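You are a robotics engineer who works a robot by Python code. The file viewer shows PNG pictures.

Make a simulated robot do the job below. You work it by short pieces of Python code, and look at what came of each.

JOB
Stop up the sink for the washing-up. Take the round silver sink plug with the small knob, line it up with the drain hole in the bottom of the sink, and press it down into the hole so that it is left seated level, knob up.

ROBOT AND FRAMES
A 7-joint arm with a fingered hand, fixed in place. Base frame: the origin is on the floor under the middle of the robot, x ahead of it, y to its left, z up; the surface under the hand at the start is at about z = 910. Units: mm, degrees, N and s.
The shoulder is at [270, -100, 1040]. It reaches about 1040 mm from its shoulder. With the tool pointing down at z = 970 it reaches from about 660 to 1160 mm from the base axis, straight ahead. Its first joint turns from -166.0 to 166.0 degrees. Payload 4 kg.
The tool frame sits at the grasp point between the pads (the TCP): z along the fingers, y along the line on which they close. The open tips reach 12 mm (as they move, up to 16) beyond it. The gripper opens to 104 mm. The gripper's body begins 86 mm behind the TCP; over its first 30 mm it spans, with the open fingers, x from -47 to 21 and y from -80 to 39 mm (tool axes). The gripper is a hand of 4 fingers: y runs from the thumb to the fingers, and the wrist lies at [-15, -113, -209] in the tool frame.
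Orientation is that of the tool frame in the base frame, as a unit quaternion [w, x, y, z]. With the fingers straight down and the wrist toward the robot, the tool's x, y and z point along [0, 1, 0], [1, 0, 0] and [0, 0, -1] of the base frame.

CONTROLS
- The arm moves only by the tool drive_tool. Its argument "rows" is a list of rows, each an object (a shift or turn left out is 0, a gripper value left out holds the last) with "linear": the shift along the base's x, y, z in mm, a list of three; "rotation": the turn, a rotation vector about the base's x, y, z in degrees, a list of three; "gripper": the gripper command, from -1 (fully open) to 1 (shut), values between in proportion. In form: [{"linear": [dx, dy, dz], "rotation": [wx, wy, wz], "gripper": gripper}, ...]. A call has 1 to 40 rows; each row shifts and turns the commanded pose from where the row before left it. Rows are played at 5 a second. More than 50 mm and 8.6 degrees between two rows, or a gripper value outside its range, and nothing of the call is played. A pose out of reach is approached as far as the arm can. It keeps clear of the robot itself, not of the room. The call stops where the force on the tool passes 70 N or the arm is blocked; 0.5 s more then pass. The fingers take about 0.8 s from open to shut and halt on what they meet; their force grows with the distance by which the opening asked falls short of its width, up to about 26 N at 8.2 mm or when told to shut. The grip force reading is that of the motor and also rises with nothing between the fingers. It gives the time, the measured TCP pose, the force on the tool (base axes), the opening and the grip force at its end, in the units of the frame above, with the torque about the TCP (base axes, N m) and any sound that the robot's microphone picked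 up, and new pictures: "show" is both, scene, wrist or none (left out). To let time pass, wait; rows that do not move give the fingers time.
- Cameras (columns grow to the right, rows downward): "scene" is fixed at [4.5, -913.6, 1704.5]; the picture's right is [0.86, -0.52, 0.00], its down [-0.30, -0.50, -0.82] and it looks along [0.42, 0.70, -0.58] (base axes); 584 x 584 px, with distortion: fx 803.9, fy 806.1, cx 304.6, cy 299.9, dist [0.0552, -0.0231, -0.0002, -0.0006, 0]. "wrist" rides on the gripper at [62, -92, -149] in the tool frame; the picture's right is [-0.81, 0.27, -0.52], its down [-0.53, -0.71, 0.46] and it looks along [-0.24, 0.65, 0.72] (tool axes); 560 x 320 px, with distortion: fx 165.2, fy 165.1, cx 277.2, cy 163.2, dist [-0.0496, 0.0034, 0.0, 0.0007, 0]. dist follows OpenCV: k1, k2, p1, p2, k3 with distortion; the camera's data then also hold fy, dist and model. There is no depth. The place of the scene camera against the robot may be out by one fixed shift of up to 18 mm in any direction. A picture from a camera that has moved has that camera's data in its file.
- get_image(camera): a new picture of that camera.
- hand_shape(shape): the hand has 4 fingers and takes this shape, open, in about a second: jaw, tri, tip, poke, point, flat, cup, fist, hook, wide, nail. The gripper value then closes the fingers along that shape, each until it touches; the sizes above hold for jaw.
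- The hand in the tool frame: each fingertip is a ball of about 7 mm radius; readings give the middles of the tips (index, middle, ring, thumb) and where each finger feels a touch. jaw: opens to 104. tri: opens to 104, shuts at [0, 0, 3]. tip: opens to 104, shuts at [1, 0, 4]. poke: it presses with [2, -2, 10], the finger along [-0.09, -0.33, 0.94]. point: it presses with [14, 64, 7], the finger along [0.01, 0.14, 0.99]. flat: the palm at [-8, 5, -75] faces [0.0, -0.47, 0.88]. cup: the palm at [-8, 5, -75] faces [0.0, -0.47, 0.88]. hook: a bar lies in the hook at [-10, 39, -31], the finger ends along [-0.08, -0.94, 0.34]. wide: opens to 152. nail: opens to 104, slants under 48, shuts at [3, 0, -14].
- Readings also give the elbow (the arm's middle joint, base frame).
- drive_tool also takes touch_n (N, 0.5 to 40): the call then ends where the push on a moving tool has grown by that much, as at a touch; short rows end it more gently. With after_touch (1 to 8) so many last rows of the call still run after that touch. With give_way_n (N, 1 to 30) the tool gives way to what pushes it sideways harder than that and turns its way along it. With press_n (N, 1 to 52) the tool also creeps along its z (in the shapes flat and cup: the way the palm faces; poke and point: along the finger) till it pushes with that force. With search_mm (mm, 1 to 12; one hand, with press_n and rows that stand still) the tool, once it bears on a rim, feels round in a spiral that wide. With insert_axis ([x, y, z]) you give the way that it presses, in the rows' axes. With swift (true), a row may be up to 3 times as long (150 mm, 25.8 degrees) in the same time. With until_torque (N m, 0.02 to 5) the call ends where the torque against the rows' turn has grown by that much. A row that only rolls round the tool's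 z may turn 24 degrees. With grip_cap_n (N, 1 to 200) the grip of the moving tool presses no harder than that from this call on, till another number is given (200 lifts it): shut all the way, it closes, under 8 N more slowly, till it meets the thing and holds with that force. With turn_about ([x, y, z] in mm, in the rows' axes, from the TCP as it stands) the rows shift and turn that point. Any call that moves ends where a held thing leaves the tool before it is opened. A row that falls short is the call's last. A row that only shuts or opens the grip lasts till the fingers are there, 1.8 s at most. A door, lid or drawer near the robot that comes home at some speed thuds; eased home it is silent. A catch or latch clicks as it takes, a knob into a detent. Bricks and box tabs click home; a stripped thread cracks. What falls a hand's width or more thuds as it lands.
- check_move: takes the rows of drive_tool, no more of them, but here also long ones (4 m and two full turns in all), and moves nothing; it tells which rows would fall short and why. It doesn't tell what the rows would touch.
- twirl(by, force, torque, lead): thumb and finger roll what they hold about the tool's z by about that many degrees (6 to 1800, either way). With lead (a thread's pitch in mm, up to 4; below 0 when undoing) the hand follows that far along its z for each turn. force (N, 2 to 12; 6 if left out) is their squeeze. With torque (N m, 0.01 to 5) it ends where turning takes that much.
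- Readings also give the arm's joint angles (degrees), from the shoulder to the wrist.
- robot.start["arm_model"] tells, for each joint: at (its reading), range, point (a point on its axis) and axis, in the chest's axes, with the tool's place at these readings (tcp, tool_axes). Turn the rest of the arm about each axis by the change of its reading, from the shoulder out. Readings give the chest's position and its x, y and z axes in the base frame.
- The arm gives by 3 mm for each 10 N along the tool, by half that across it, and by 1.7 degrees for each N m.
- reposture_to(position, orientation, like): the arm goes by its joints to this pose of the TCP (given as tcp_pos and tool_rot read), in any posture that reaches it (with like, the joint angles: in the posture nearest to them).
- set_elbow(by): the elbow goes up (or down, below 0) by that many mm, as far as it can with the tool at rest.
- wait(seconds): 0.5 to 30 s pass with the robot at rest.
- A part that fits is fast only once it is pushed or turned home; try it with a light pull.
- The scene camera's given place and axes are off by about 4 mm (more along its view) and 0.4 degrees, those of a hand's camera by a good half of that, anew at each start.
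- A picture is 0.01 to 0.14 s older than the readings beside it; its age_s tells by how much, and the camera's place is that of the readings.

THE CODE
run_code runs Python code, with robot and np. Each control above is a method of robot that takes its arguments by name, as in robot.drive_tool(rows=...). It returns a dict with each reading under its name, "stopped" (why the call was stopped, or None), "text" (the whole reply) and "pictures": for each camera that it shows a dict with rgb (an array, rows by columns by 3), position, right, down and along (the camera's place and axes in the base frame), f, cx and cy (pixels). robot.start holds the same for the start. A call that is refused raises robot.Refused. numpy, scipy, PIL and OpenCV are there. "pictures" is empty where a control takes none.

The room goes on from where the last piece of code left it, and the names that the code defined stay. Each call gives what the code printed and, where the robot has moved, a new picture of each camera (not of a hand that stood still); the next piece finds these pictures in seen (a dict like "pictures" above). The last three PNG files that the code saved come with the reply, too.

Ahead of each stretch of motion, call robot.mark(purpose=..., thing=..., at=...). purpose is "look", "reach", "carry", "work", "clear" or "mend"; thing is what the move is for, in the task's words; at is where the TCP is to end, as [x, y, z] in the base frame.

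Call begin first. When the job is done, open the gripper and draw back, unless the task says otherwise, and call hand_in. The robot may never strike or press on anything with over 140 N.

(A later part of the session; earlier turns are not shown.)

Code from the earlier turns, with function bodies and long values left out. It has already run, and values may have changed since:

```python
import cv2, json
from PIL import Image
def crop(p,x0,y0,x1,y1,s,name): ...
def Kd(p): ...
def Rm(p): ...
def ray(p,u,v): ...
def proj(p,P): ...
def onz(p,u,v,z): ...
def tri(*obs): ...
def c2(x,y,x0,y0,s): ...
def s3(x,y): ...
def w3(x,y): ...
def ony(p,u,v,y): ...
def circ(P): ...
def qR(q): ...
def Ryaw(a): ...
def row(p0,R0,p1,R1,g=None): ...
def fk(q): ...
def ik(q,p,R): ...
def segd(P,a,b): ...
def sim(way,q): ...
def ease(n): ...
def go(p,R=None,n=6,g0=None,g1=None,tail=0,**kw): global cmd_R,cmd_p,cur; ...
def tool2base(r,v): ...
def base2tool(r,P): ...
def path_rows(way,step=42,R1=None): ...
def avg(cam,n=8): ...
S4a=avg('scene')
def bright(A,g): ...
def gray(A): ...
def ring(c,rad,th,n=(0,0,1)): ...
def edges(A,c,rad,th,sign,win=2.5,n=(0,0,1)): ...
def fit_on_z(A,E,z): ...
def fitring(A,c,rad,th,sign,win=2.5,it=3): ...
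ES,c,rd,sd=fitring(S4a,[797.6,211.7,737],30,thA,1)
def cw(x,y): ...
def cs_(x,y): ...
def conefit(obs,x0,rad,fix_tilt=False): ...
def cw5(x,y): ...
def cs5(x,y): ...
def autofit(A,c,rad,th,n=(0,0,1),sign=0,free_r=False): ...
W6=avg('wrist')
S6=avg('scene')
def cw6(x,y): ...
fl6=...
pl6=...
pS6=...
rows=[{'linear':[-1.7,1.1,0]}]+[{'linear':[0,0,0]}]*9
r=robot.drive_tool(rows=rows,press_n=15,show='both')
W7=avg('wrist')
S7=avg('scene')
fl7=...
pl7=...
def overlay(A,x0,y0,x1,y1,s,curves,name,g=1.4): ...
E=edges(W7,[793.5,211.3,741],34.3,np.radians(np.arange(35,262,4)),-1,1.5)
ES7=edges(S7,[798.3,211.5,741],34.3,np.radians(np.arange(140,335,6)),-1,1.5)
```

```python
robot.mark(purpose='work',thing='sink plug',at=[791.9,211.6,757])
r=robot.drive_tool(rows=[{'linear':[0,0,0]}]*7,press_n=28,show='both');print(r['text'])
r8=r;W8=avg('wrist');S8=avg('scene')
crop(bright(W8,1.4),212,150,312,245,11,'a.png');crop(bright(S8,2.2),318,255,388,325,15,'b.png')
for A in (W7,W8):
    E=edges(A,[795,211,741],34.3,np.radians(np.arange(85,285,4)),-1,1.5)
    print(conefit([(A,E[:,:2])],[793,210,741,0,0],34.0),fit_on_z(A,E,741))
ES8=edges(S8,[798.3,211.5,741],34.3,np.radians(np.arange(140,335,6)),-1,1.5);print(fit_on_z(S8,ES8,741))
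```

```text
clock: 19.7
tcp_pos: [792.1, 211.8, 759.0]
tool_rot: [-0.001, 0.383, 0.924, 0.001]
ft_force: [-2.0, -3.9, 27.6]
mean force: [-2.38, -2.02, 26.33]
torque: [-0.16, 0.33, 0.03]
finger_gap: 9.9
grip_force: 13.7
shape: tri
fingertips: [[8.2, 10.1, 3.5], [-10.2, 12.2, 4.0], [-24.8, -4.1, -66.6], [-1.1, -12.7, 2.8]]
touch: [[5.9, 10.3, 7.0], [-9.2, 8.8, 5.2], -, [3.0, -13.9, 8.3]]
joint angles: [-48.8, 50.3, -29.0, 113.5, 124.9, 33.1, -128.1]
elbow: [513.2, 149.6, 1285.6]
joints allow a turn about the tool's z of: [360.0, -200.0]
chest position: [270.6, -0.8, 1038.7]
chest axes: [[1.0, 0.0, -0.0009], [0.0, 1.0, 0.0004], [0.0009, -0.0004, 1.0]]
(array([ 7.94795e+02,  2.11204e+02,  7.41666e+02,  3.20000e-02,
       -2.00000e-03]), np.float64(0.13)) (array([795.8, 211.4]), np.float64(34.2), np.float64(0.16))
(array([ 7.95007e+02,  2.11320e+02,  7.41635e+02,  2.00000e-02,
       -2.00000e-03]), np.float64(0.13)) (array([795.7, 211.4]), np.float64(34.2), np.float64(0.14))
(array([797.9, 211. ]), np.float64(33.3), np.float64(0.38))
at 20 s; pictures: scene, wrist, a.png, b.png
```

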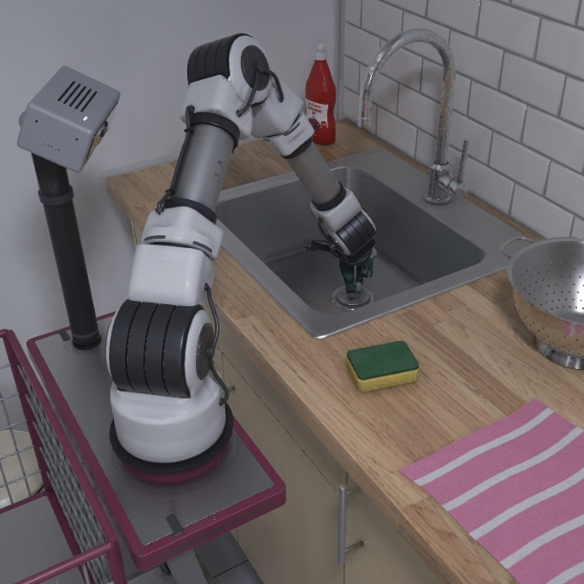

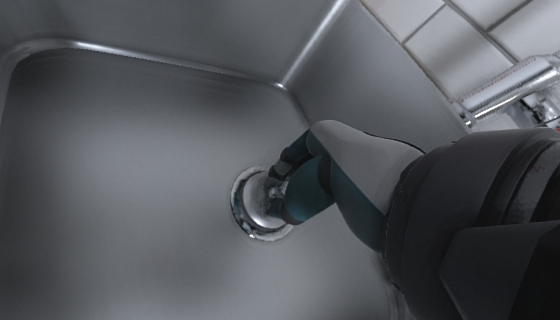

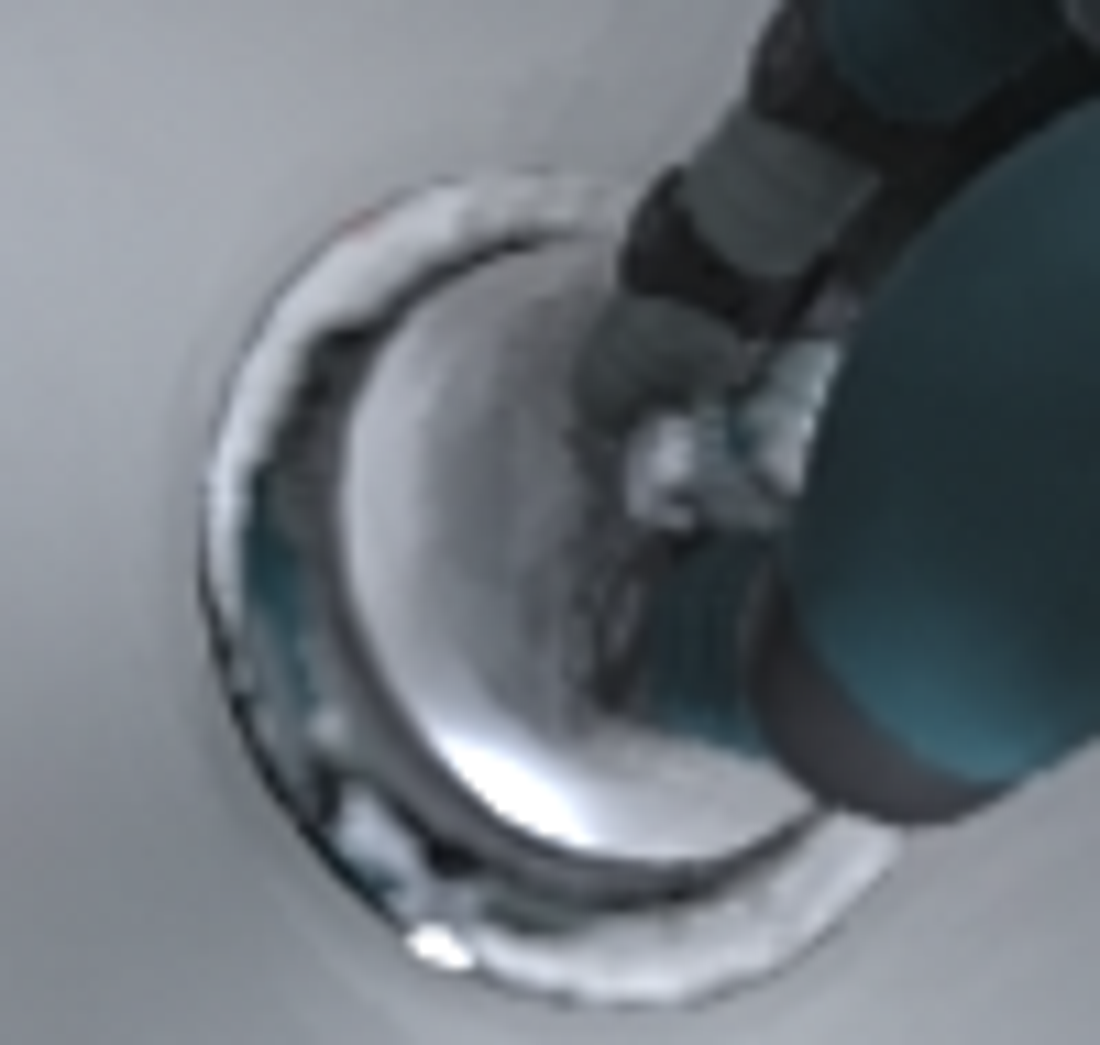

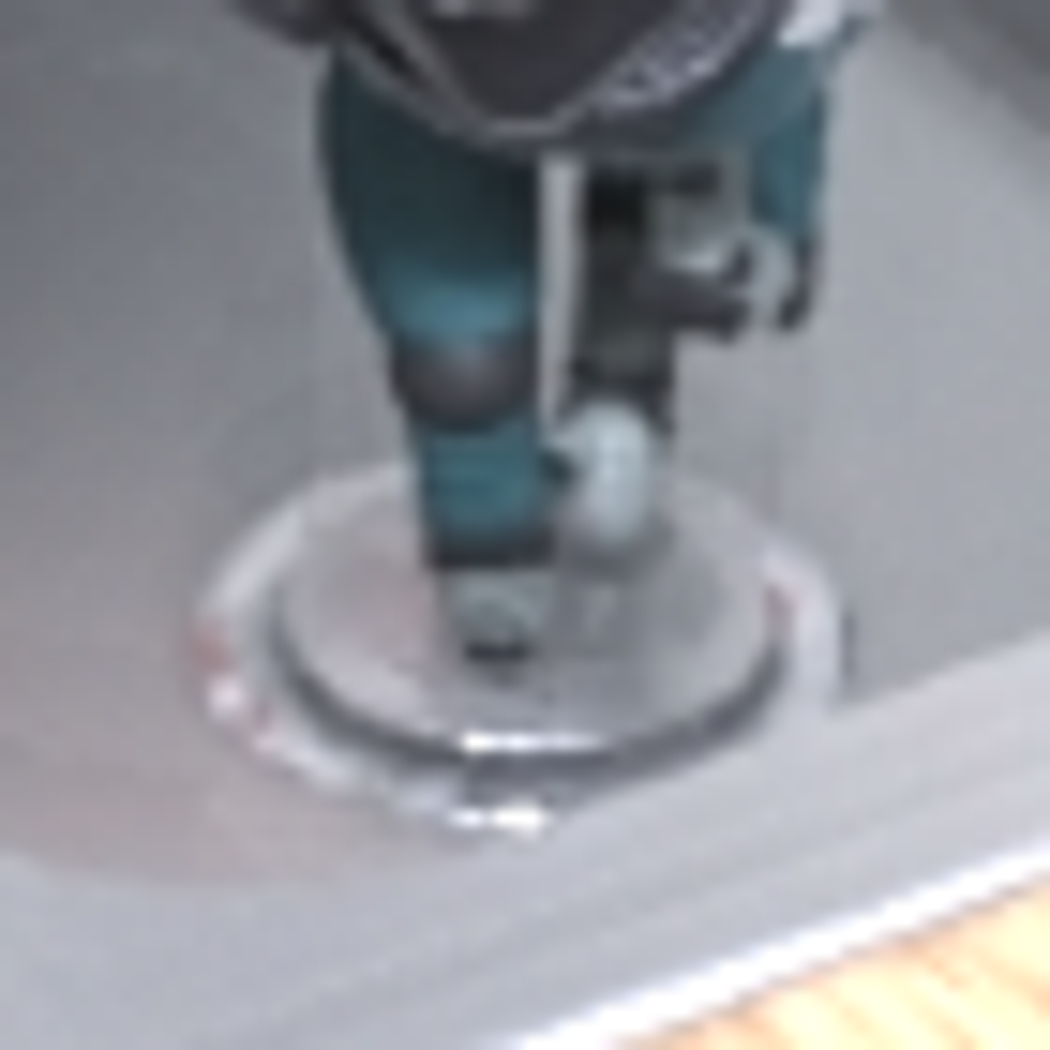

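```python
robot.mark(purpose='clear',thing='sink plug',at=[785,195,830])
r=robot.drive_tool(rows=[{'linear':[0,0,0]}]*5,press_n=1.5);print(r['text'])
if r['ft_force'][2]<5:
    r=robot.drive_tool(rows=[{'linear':[0,0,0.5],'gripper':0.45},{'linear':[0,0,1.5],'gripper':0.1}],show='both');print(r['text'])
    r9=r;W9=avg('wrist');S9=avg('scene')
    crop(bright(W9,1.4),212,150,312,245,11,'a.png');crop(bright(S9,2.2),318,255,388,325,15,'b.png')
```

```text
clock: 20.9
tcp_pos: [792.2, 212.1, 758.8]
tool_rot: [0.0, 0.383, 0.924, 0.001]
ft_force: [0.8, -0.7, 2.7]
mean force: [0.55, -0.53, 6.17]
torque: [0.0, 0.07, 0.04]
finger_gap: 9.7
grip_force: 14.4
shape: tri
fingertips: [[7.4, 10.6, 3.9], [-10.2, 12.2, 4.0], [-24.8, -4.1, -66.6], [-1.1, -12.7, 2.8]]
touch: [[5.8, 10.1, 5.5], [-8.7, 10.2, 3.9], -, [1.3, -11.3, 4.0]]
joint angles: [-49.0, 50.1, -29.3, 113.9, 125.4, 33.3, -128.6]
elbow: [512.7, 148.9, 1285.9]
joints allow a turn about the tool's z of: [360.0, -200.0]
chest position: [270.9, -1.0, 1040.1]
chest axes: [[1.0, 0.0, -0.0017], [0.0, 1.0, -0.0001], [0.0017, 0.0001, 1.0]]
clock: 22.4
tcp_pos: [790.1, 210.2, 760.0]
tool_rot: [0.001, 0.383, 0.924, 0.001]
ft_force: [0.0, 0.4, 0.8]
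torque: [0.01, -0.01, 0.01]
finger_gap: 46.3
grip_force: 0.1
shape: tri
fingertips: [[8.5, 30.1, 3.8], [-9.0, 31.4, 3.0], [-25.0, -6.7, -56.1], [0.4, -32.1, 3.1]]
joint angles: [-49.3, 49.9, -29.4, 114.2, 125.5, 33.3, -128.7]
elbow: [509.5, 151.6, 1285.9]
joints allow a turn about the tool's z of: [360.0, -200.0]
chest position: [270.8, -0.9, 1040.0]
chest axes: [[1.0, 0.0, -0.0018], [0.0, 1.0, -0.0002], [0.0018, 0.0002, 1.0]]
at 22 s; pictures: scene, wrist, a.png, b.png
```

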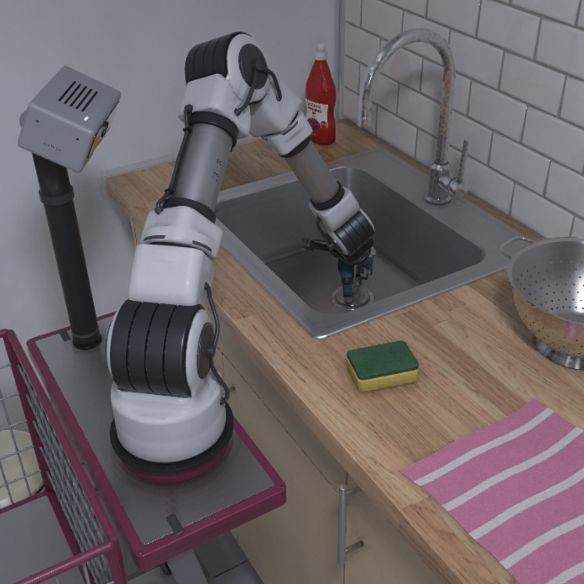

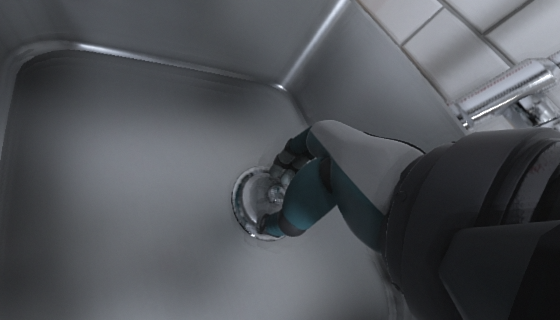

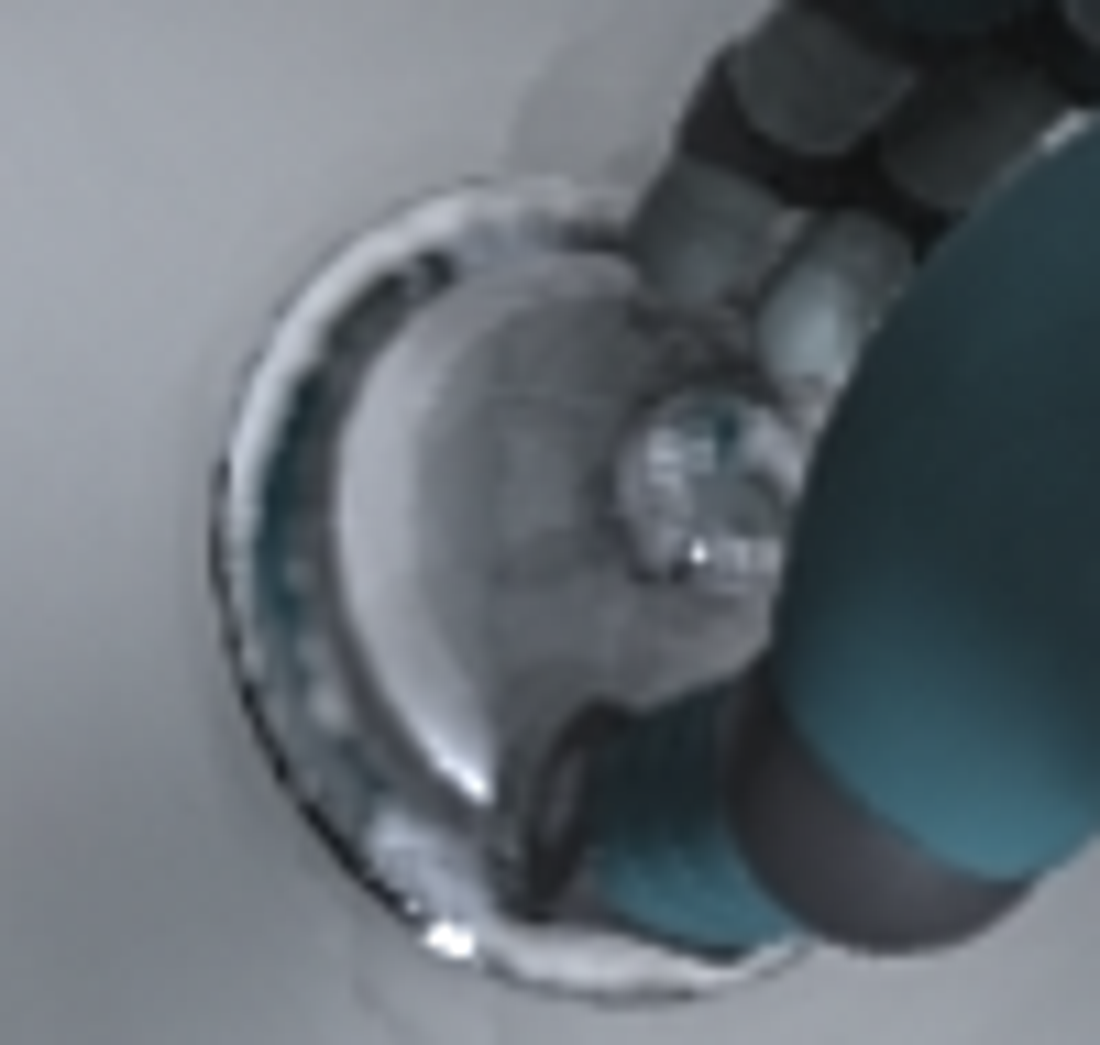

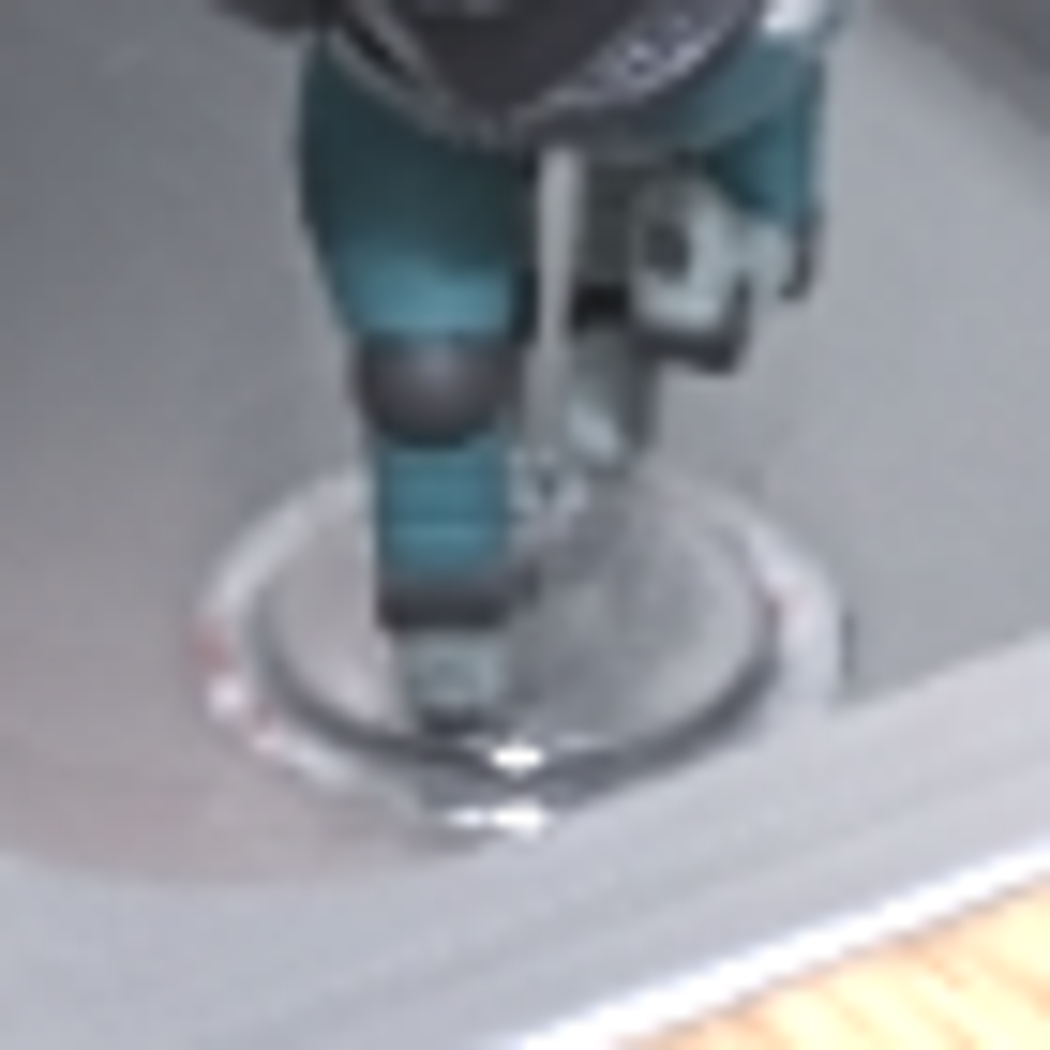

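```python
fl9=[cw6(*q) for q in [(500,175),(410,200),(320,262),(255,360),(218,480),(215,600),(248,710),(310,818),(400,908),(500,972),(620,1002),(730,988),(810,948)]]
for z in (735,737,739): print(z,circ([onz(W9,*q,z) for q in fl9]))
E=edges(W9,[792,210,741],34.3,np.radians(np.arange(90,215,4)),-1,2)
ES9=edges(S9,[795.5,210.5,741],33.5,np.radians(np.r_[140:200:6,250:335:6]),-1,1.5)
for z in (739,740,741,742): print(z,fit_on_z(W9,E,z),fit_on_z(S9,ES9,z))
k9=c2(705,487,212,150,11)
for z in (754,756,758): print('knob',z,onz(W9,*k9,z).round(1))
overlay(W9,212,150,312,245,11,[(E[:,:2],(255,0,0)),(np.array(fl9),(0,255,0))],'a.png')
overlay(S9,318,255,388,325,15,[(ES9[:,:2],(255,0,0)),(ES[:,:2],(0,255,0))],'b.png',2.2)
```

```text
735 (array([795.6, 212. ]), np.float64(47.4), np.float64(0.25))
737 (array([794.2, 211.7]), np.float64(46.9), np.float64(0.25))
739 (array([792.9, 211.4]), np.float64(46.4), np.float64(0.24))
739 (array([792.8, 212.8]), np.float64(33.4), np.float64(0.62)) (array([797.8, 213.4]), np.float64(33.3), np.float64(0.27))
740 (array([792.1, 212.6]), np.float64(33.2), np.float64(0.62)) (array([797. , 212.2]), np.float64(33.3), np.float64(0.27))
741 (array([791.5, 212.5]), np.float64(33.0), np.float64(0.61)) (array([796.1, 211. ]), np.float64(33.3), np.float64(0.27))
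742 (array([790.8, 212.3]), np.float64(32.8), np.float64(0.61)) (array([795.3, 209.9]), np.float64(33.2), np.float64(0.27))
knob 754 [795.2 213.  754. ]
knob 756 [793.7 212.7 756. ]
knob 758 [792.2 212.4 758. ]
at 22 s; pictures: a.png, b.png
```

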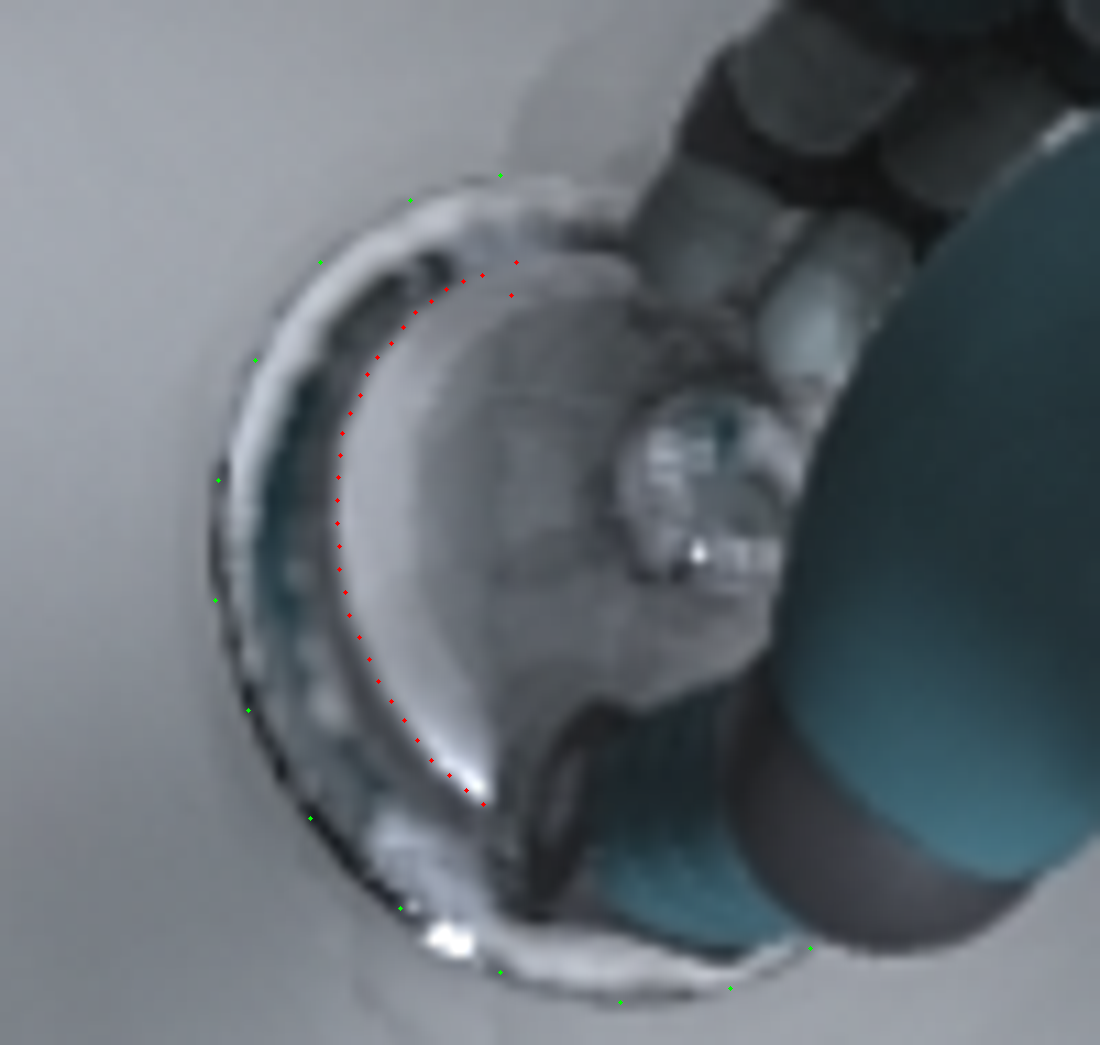

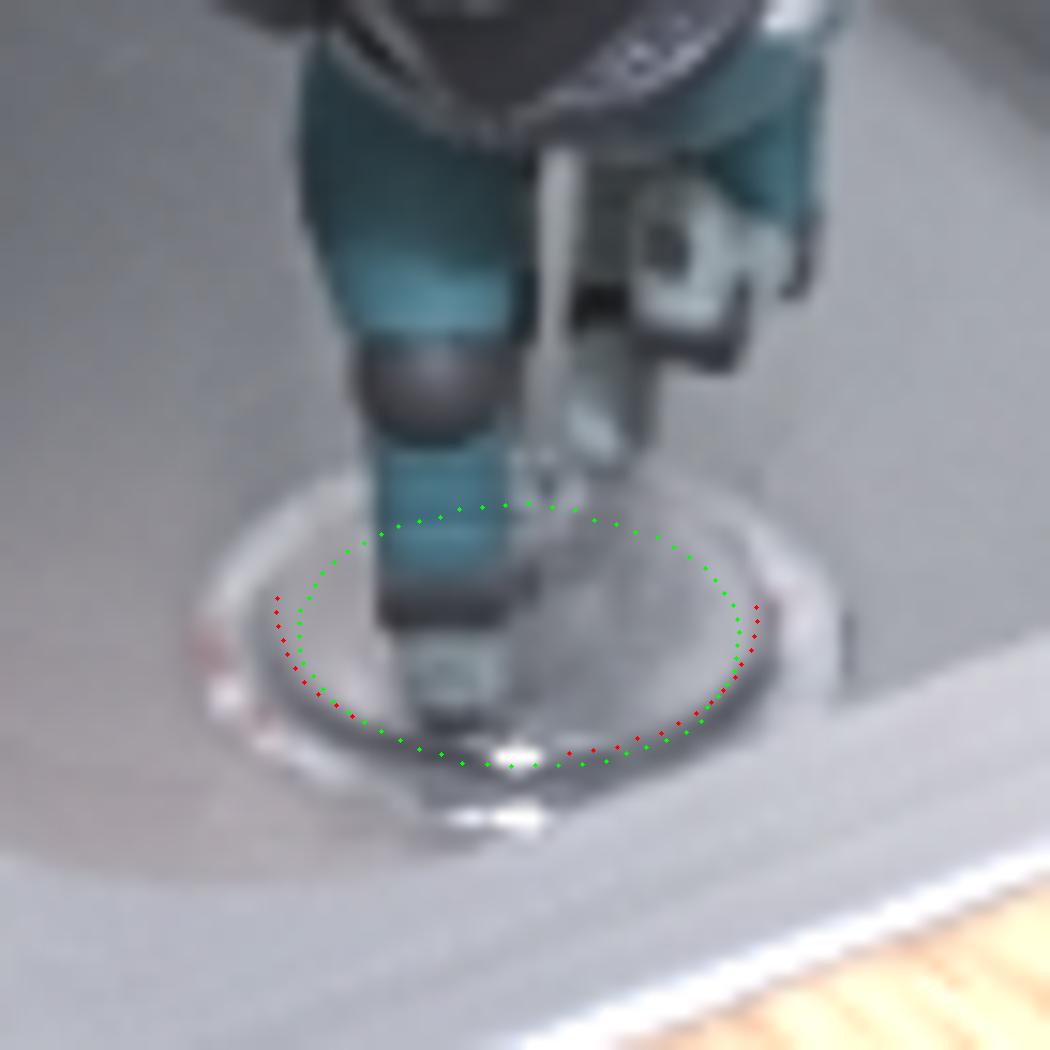

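```python
pc9=np.array(r9['tcp_pos'])
Q,rows=path_rows([pc9,pc9+[0,-1,32],[786,185,828],[778,150,862]],step=36)
for i,x in enumerate(rows): x['gripper']=float(max(-1,0.1-0.22*max(0,i-1)))
robot.mark(purpose='clear',thing='sink plug',at=[778,150,862])
r=robot.drive_tool(rows=rows,show='both');print(r['text'])
r10=r;W10=avg('wrist');S10=avg('scene')
u,v=proj(W10,[[794,212,740]])[0].astype(int);print(u,v)
crop(bright(W10,1.4),u-35,v-35,u+35,v+35,15,'a.png');crop(bright(S10,2.2),318,255,388,325,15,'b.png')
```

```text
clock: 24.2
tcp_pos: [777.0, 149.9, 862.5]
tool_rot: [0.001, 0.383, 0.924, 0.002]
ft_force: [0.9, 0.0, -0.6]
torque: [-0.01, 0.01, -0.01]
finger_gap: 96.3
grip_force: 0.1
shape: tri
fingertips: [[8.7, 56.9, 3.3], [-9.6, 58.5, 4.3], [-25.0, -6.7, -56.1], [0.7, -59.8, 0.9]]
joint angles: [-45.4, 34.3, -31.1, 121.1, 107.4, 30.5, -120.4]
elbow: [471.1, 73.7, 1368.9]
joints allow a turn about the tool's z of: [70.0, -200.0]
chest position: [270.8, -1.2, 1040.0]
chest axes: [[1.0, 0.0001, -0.0017], [-0.0001, 1.0, 0.0001], [0.0017, -0.0001, 1.0]]
235 182
at 25 s; pictures: scene, wrist, a.png, b.png
```

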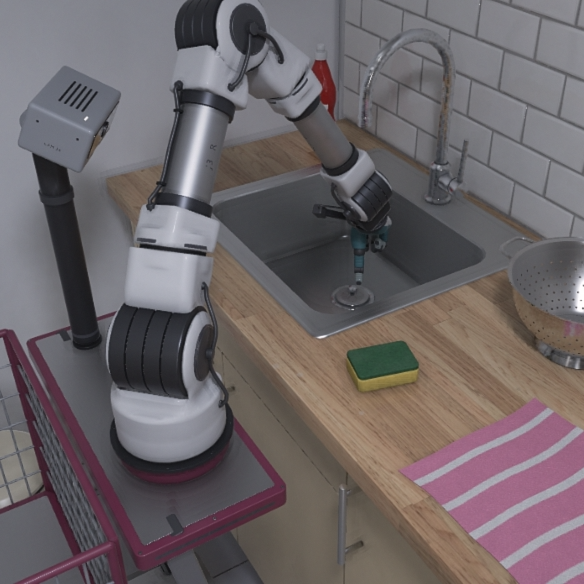

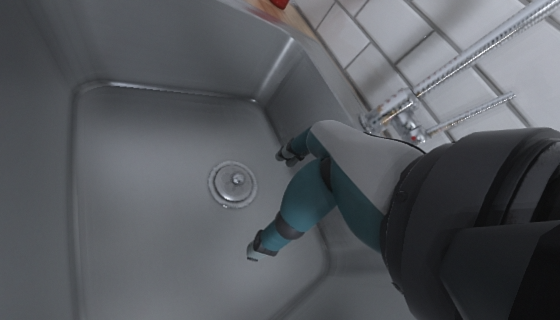

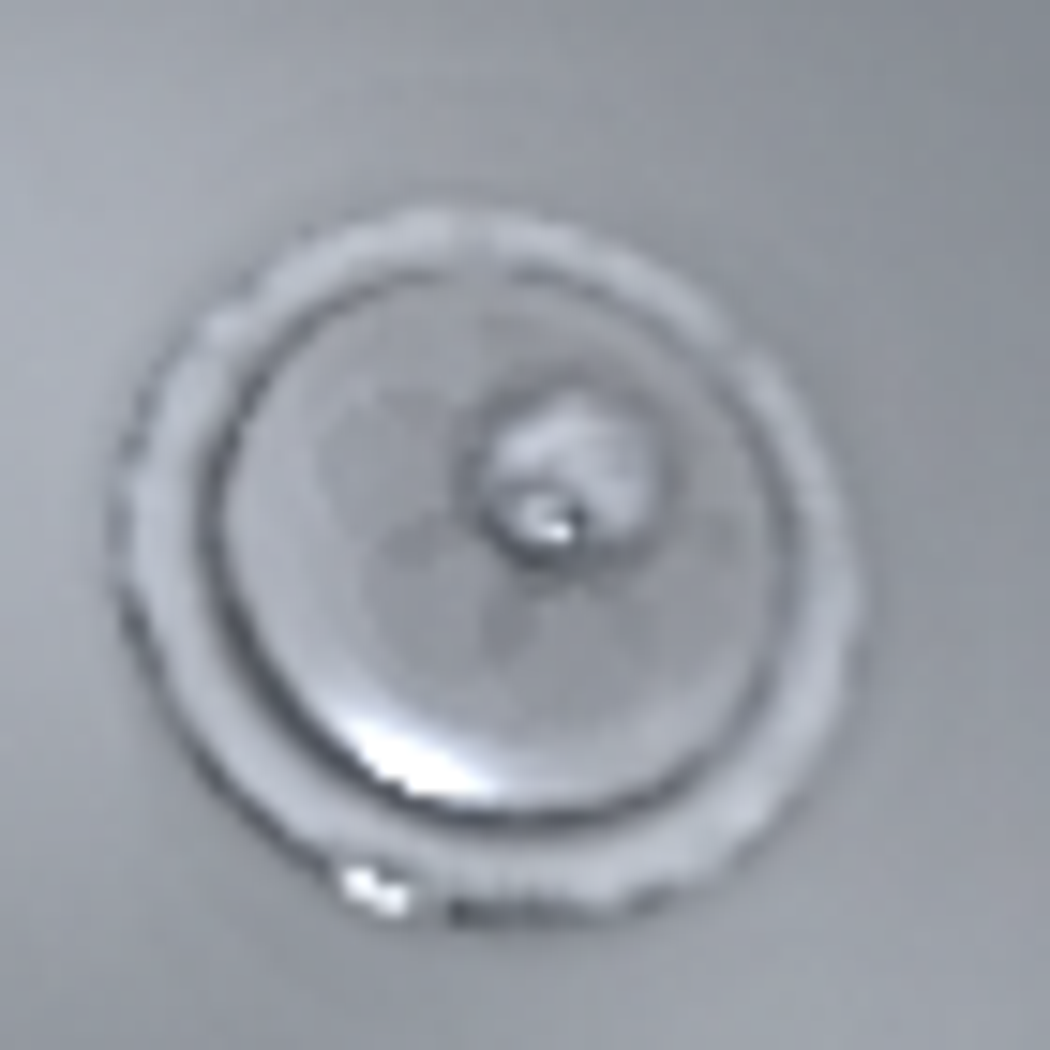

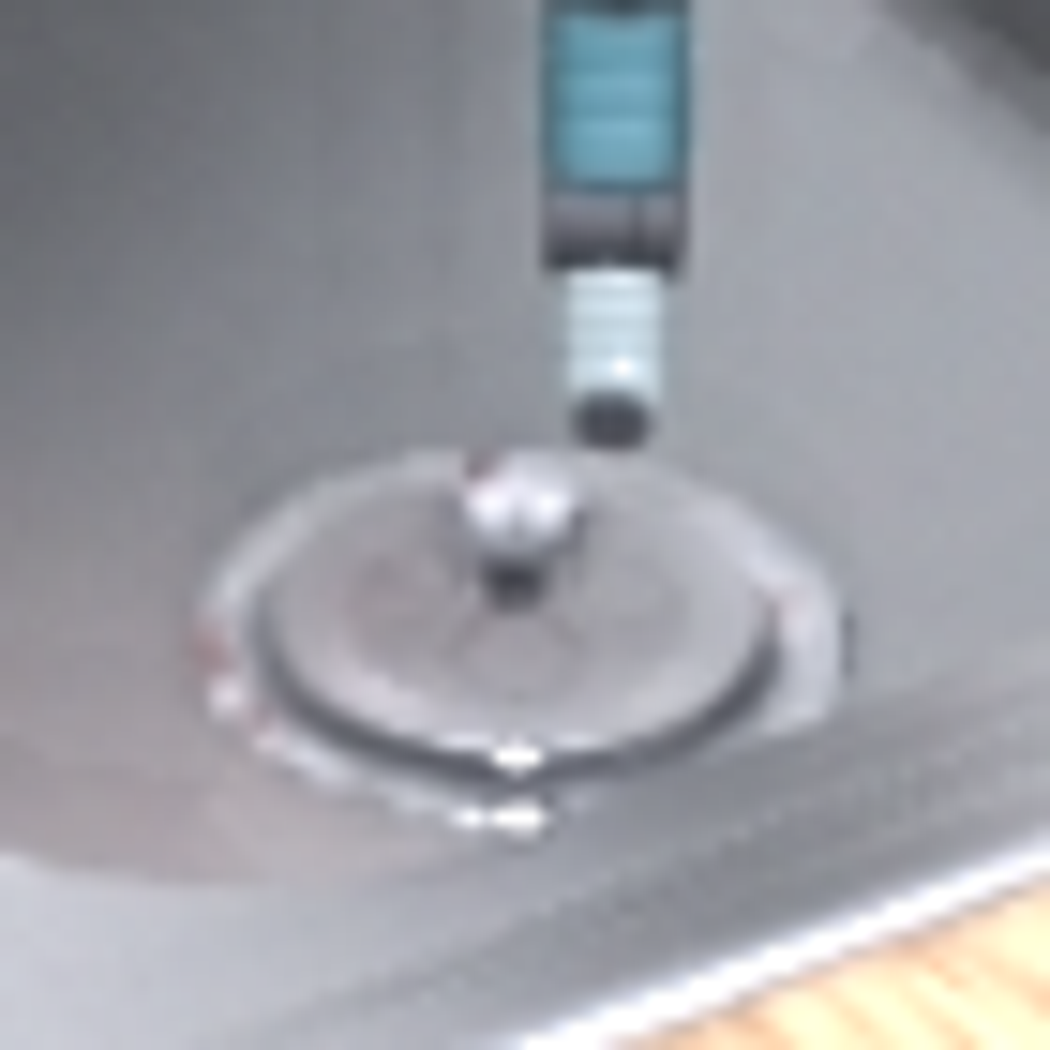

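```python
pc10=np.array(r10['tcp_pos'])
Q,rows=path_rows([pc10,[752,112,925],[712,55,990]],step=40)
for x in rows: x['gripper']=-1
robot.mark(purpose='clear',thing='sink plug',at=[712,55,990])
r=robot.drive_tool(rows=rows,show='both');print(r['text'])
S11=avg('scene');crop(bright(S11,2.2),318,255,388,325,15,'b.png')
E=edges(W10,[793.5,212,741],34,np.radians(np.arange(0,360,6)),-1,1.5)
print('plug',conefit([(W10,E[E[:,2]>4,:2])],[793,211,741,0,0],33.6),fit_on_z(W10,E[E[:,2]>4],741))
E=edges(W10,[794,212,737],45,np.radians(np.arange(0,360,6)),-1,1.5);print('flange',fit_on_z(W10,E,737))
```

```text
clock: 27.6
tcp_pos: [715.0, 54.8, 990.2]
tool_rot: [0.001, 0.384, 0.923, 0.002]
ft_force: [-0.2, 0.5, 0.7]
torque: [0.0, 0.0, 0.0]
finger_gap: 96.4
grip_force: 0.1
shape: tri
fingertips: [[8.7, 56.9, 3.3], [-9.6, 58.5, 4.3], [-25.0, -6.7, -56.1], [0.7, -59.8, 0.9]]
joint angles: [-45.0, 9.8, -38.3, 130.4, 72.2, 28.3, -98.1]
elbow: [356.9, -47.5, 1453.8]
joints allow a turn about the tool's z of: [20.0, -200.0]
chest position: [271.7, 0.6, 1039.2]
chest axes: [[1.0, -0.0001, -0.0016], [0.0001, 1.0, 0.0005], [0.0016, -0.0005, 1.0]]
plug (array([ 7.91353e+02,  2.12572e+02,  7.40835e+02,  3.00000e-03,
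       -2.10000e-02]), np.float64(0.27)) (array([791.3, 212.6]), np.float64(33.7), np.float64(0.3))
flange (array([793.2, 212.9]), np.float64(45.1), np.float64(0.71))
at 28 s; pictures: scene, wrist, b.png
```

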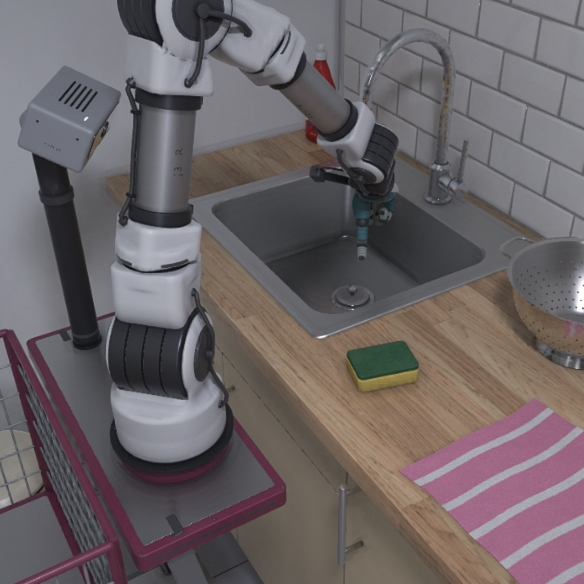

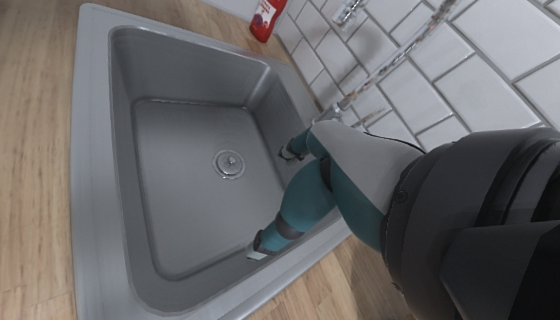

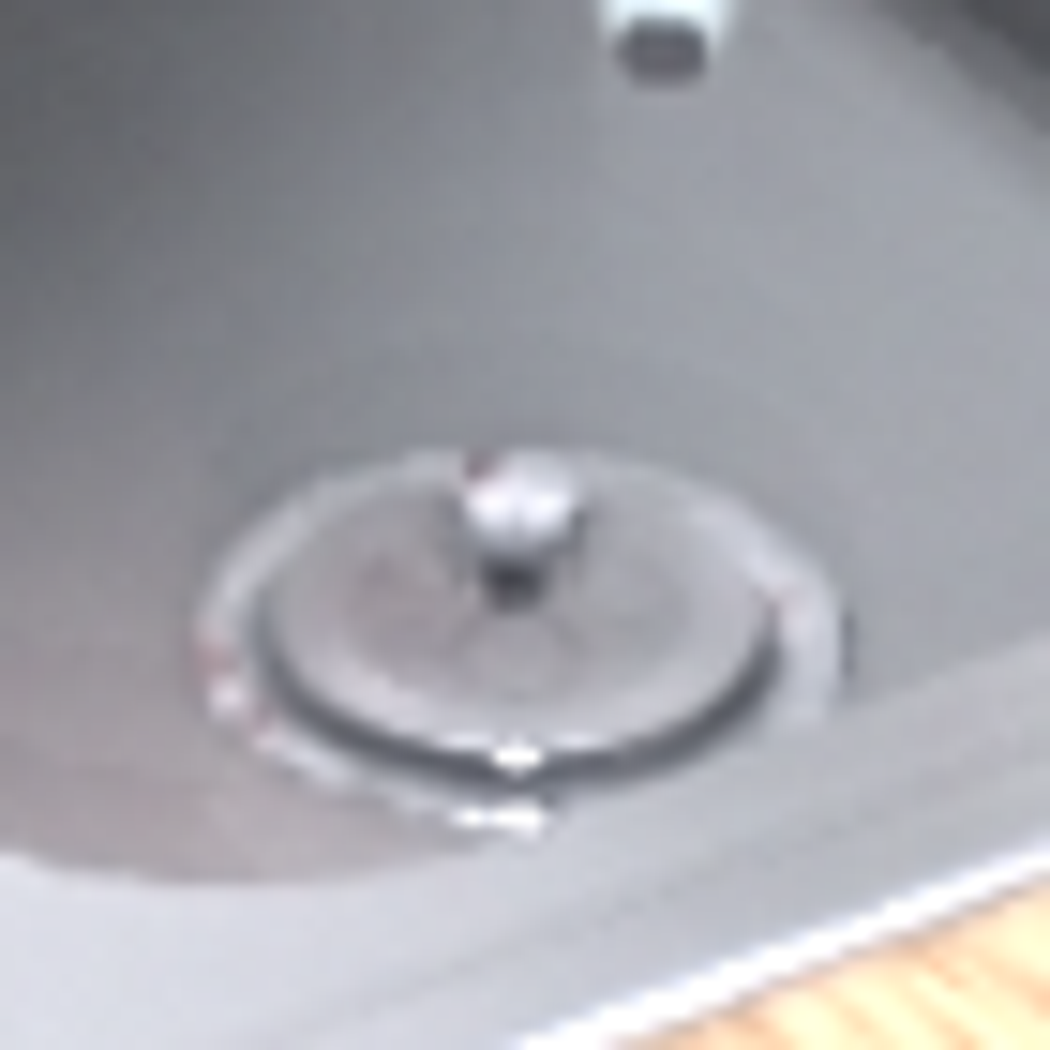

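Request:
hand_in()

```text
Handed in.
```

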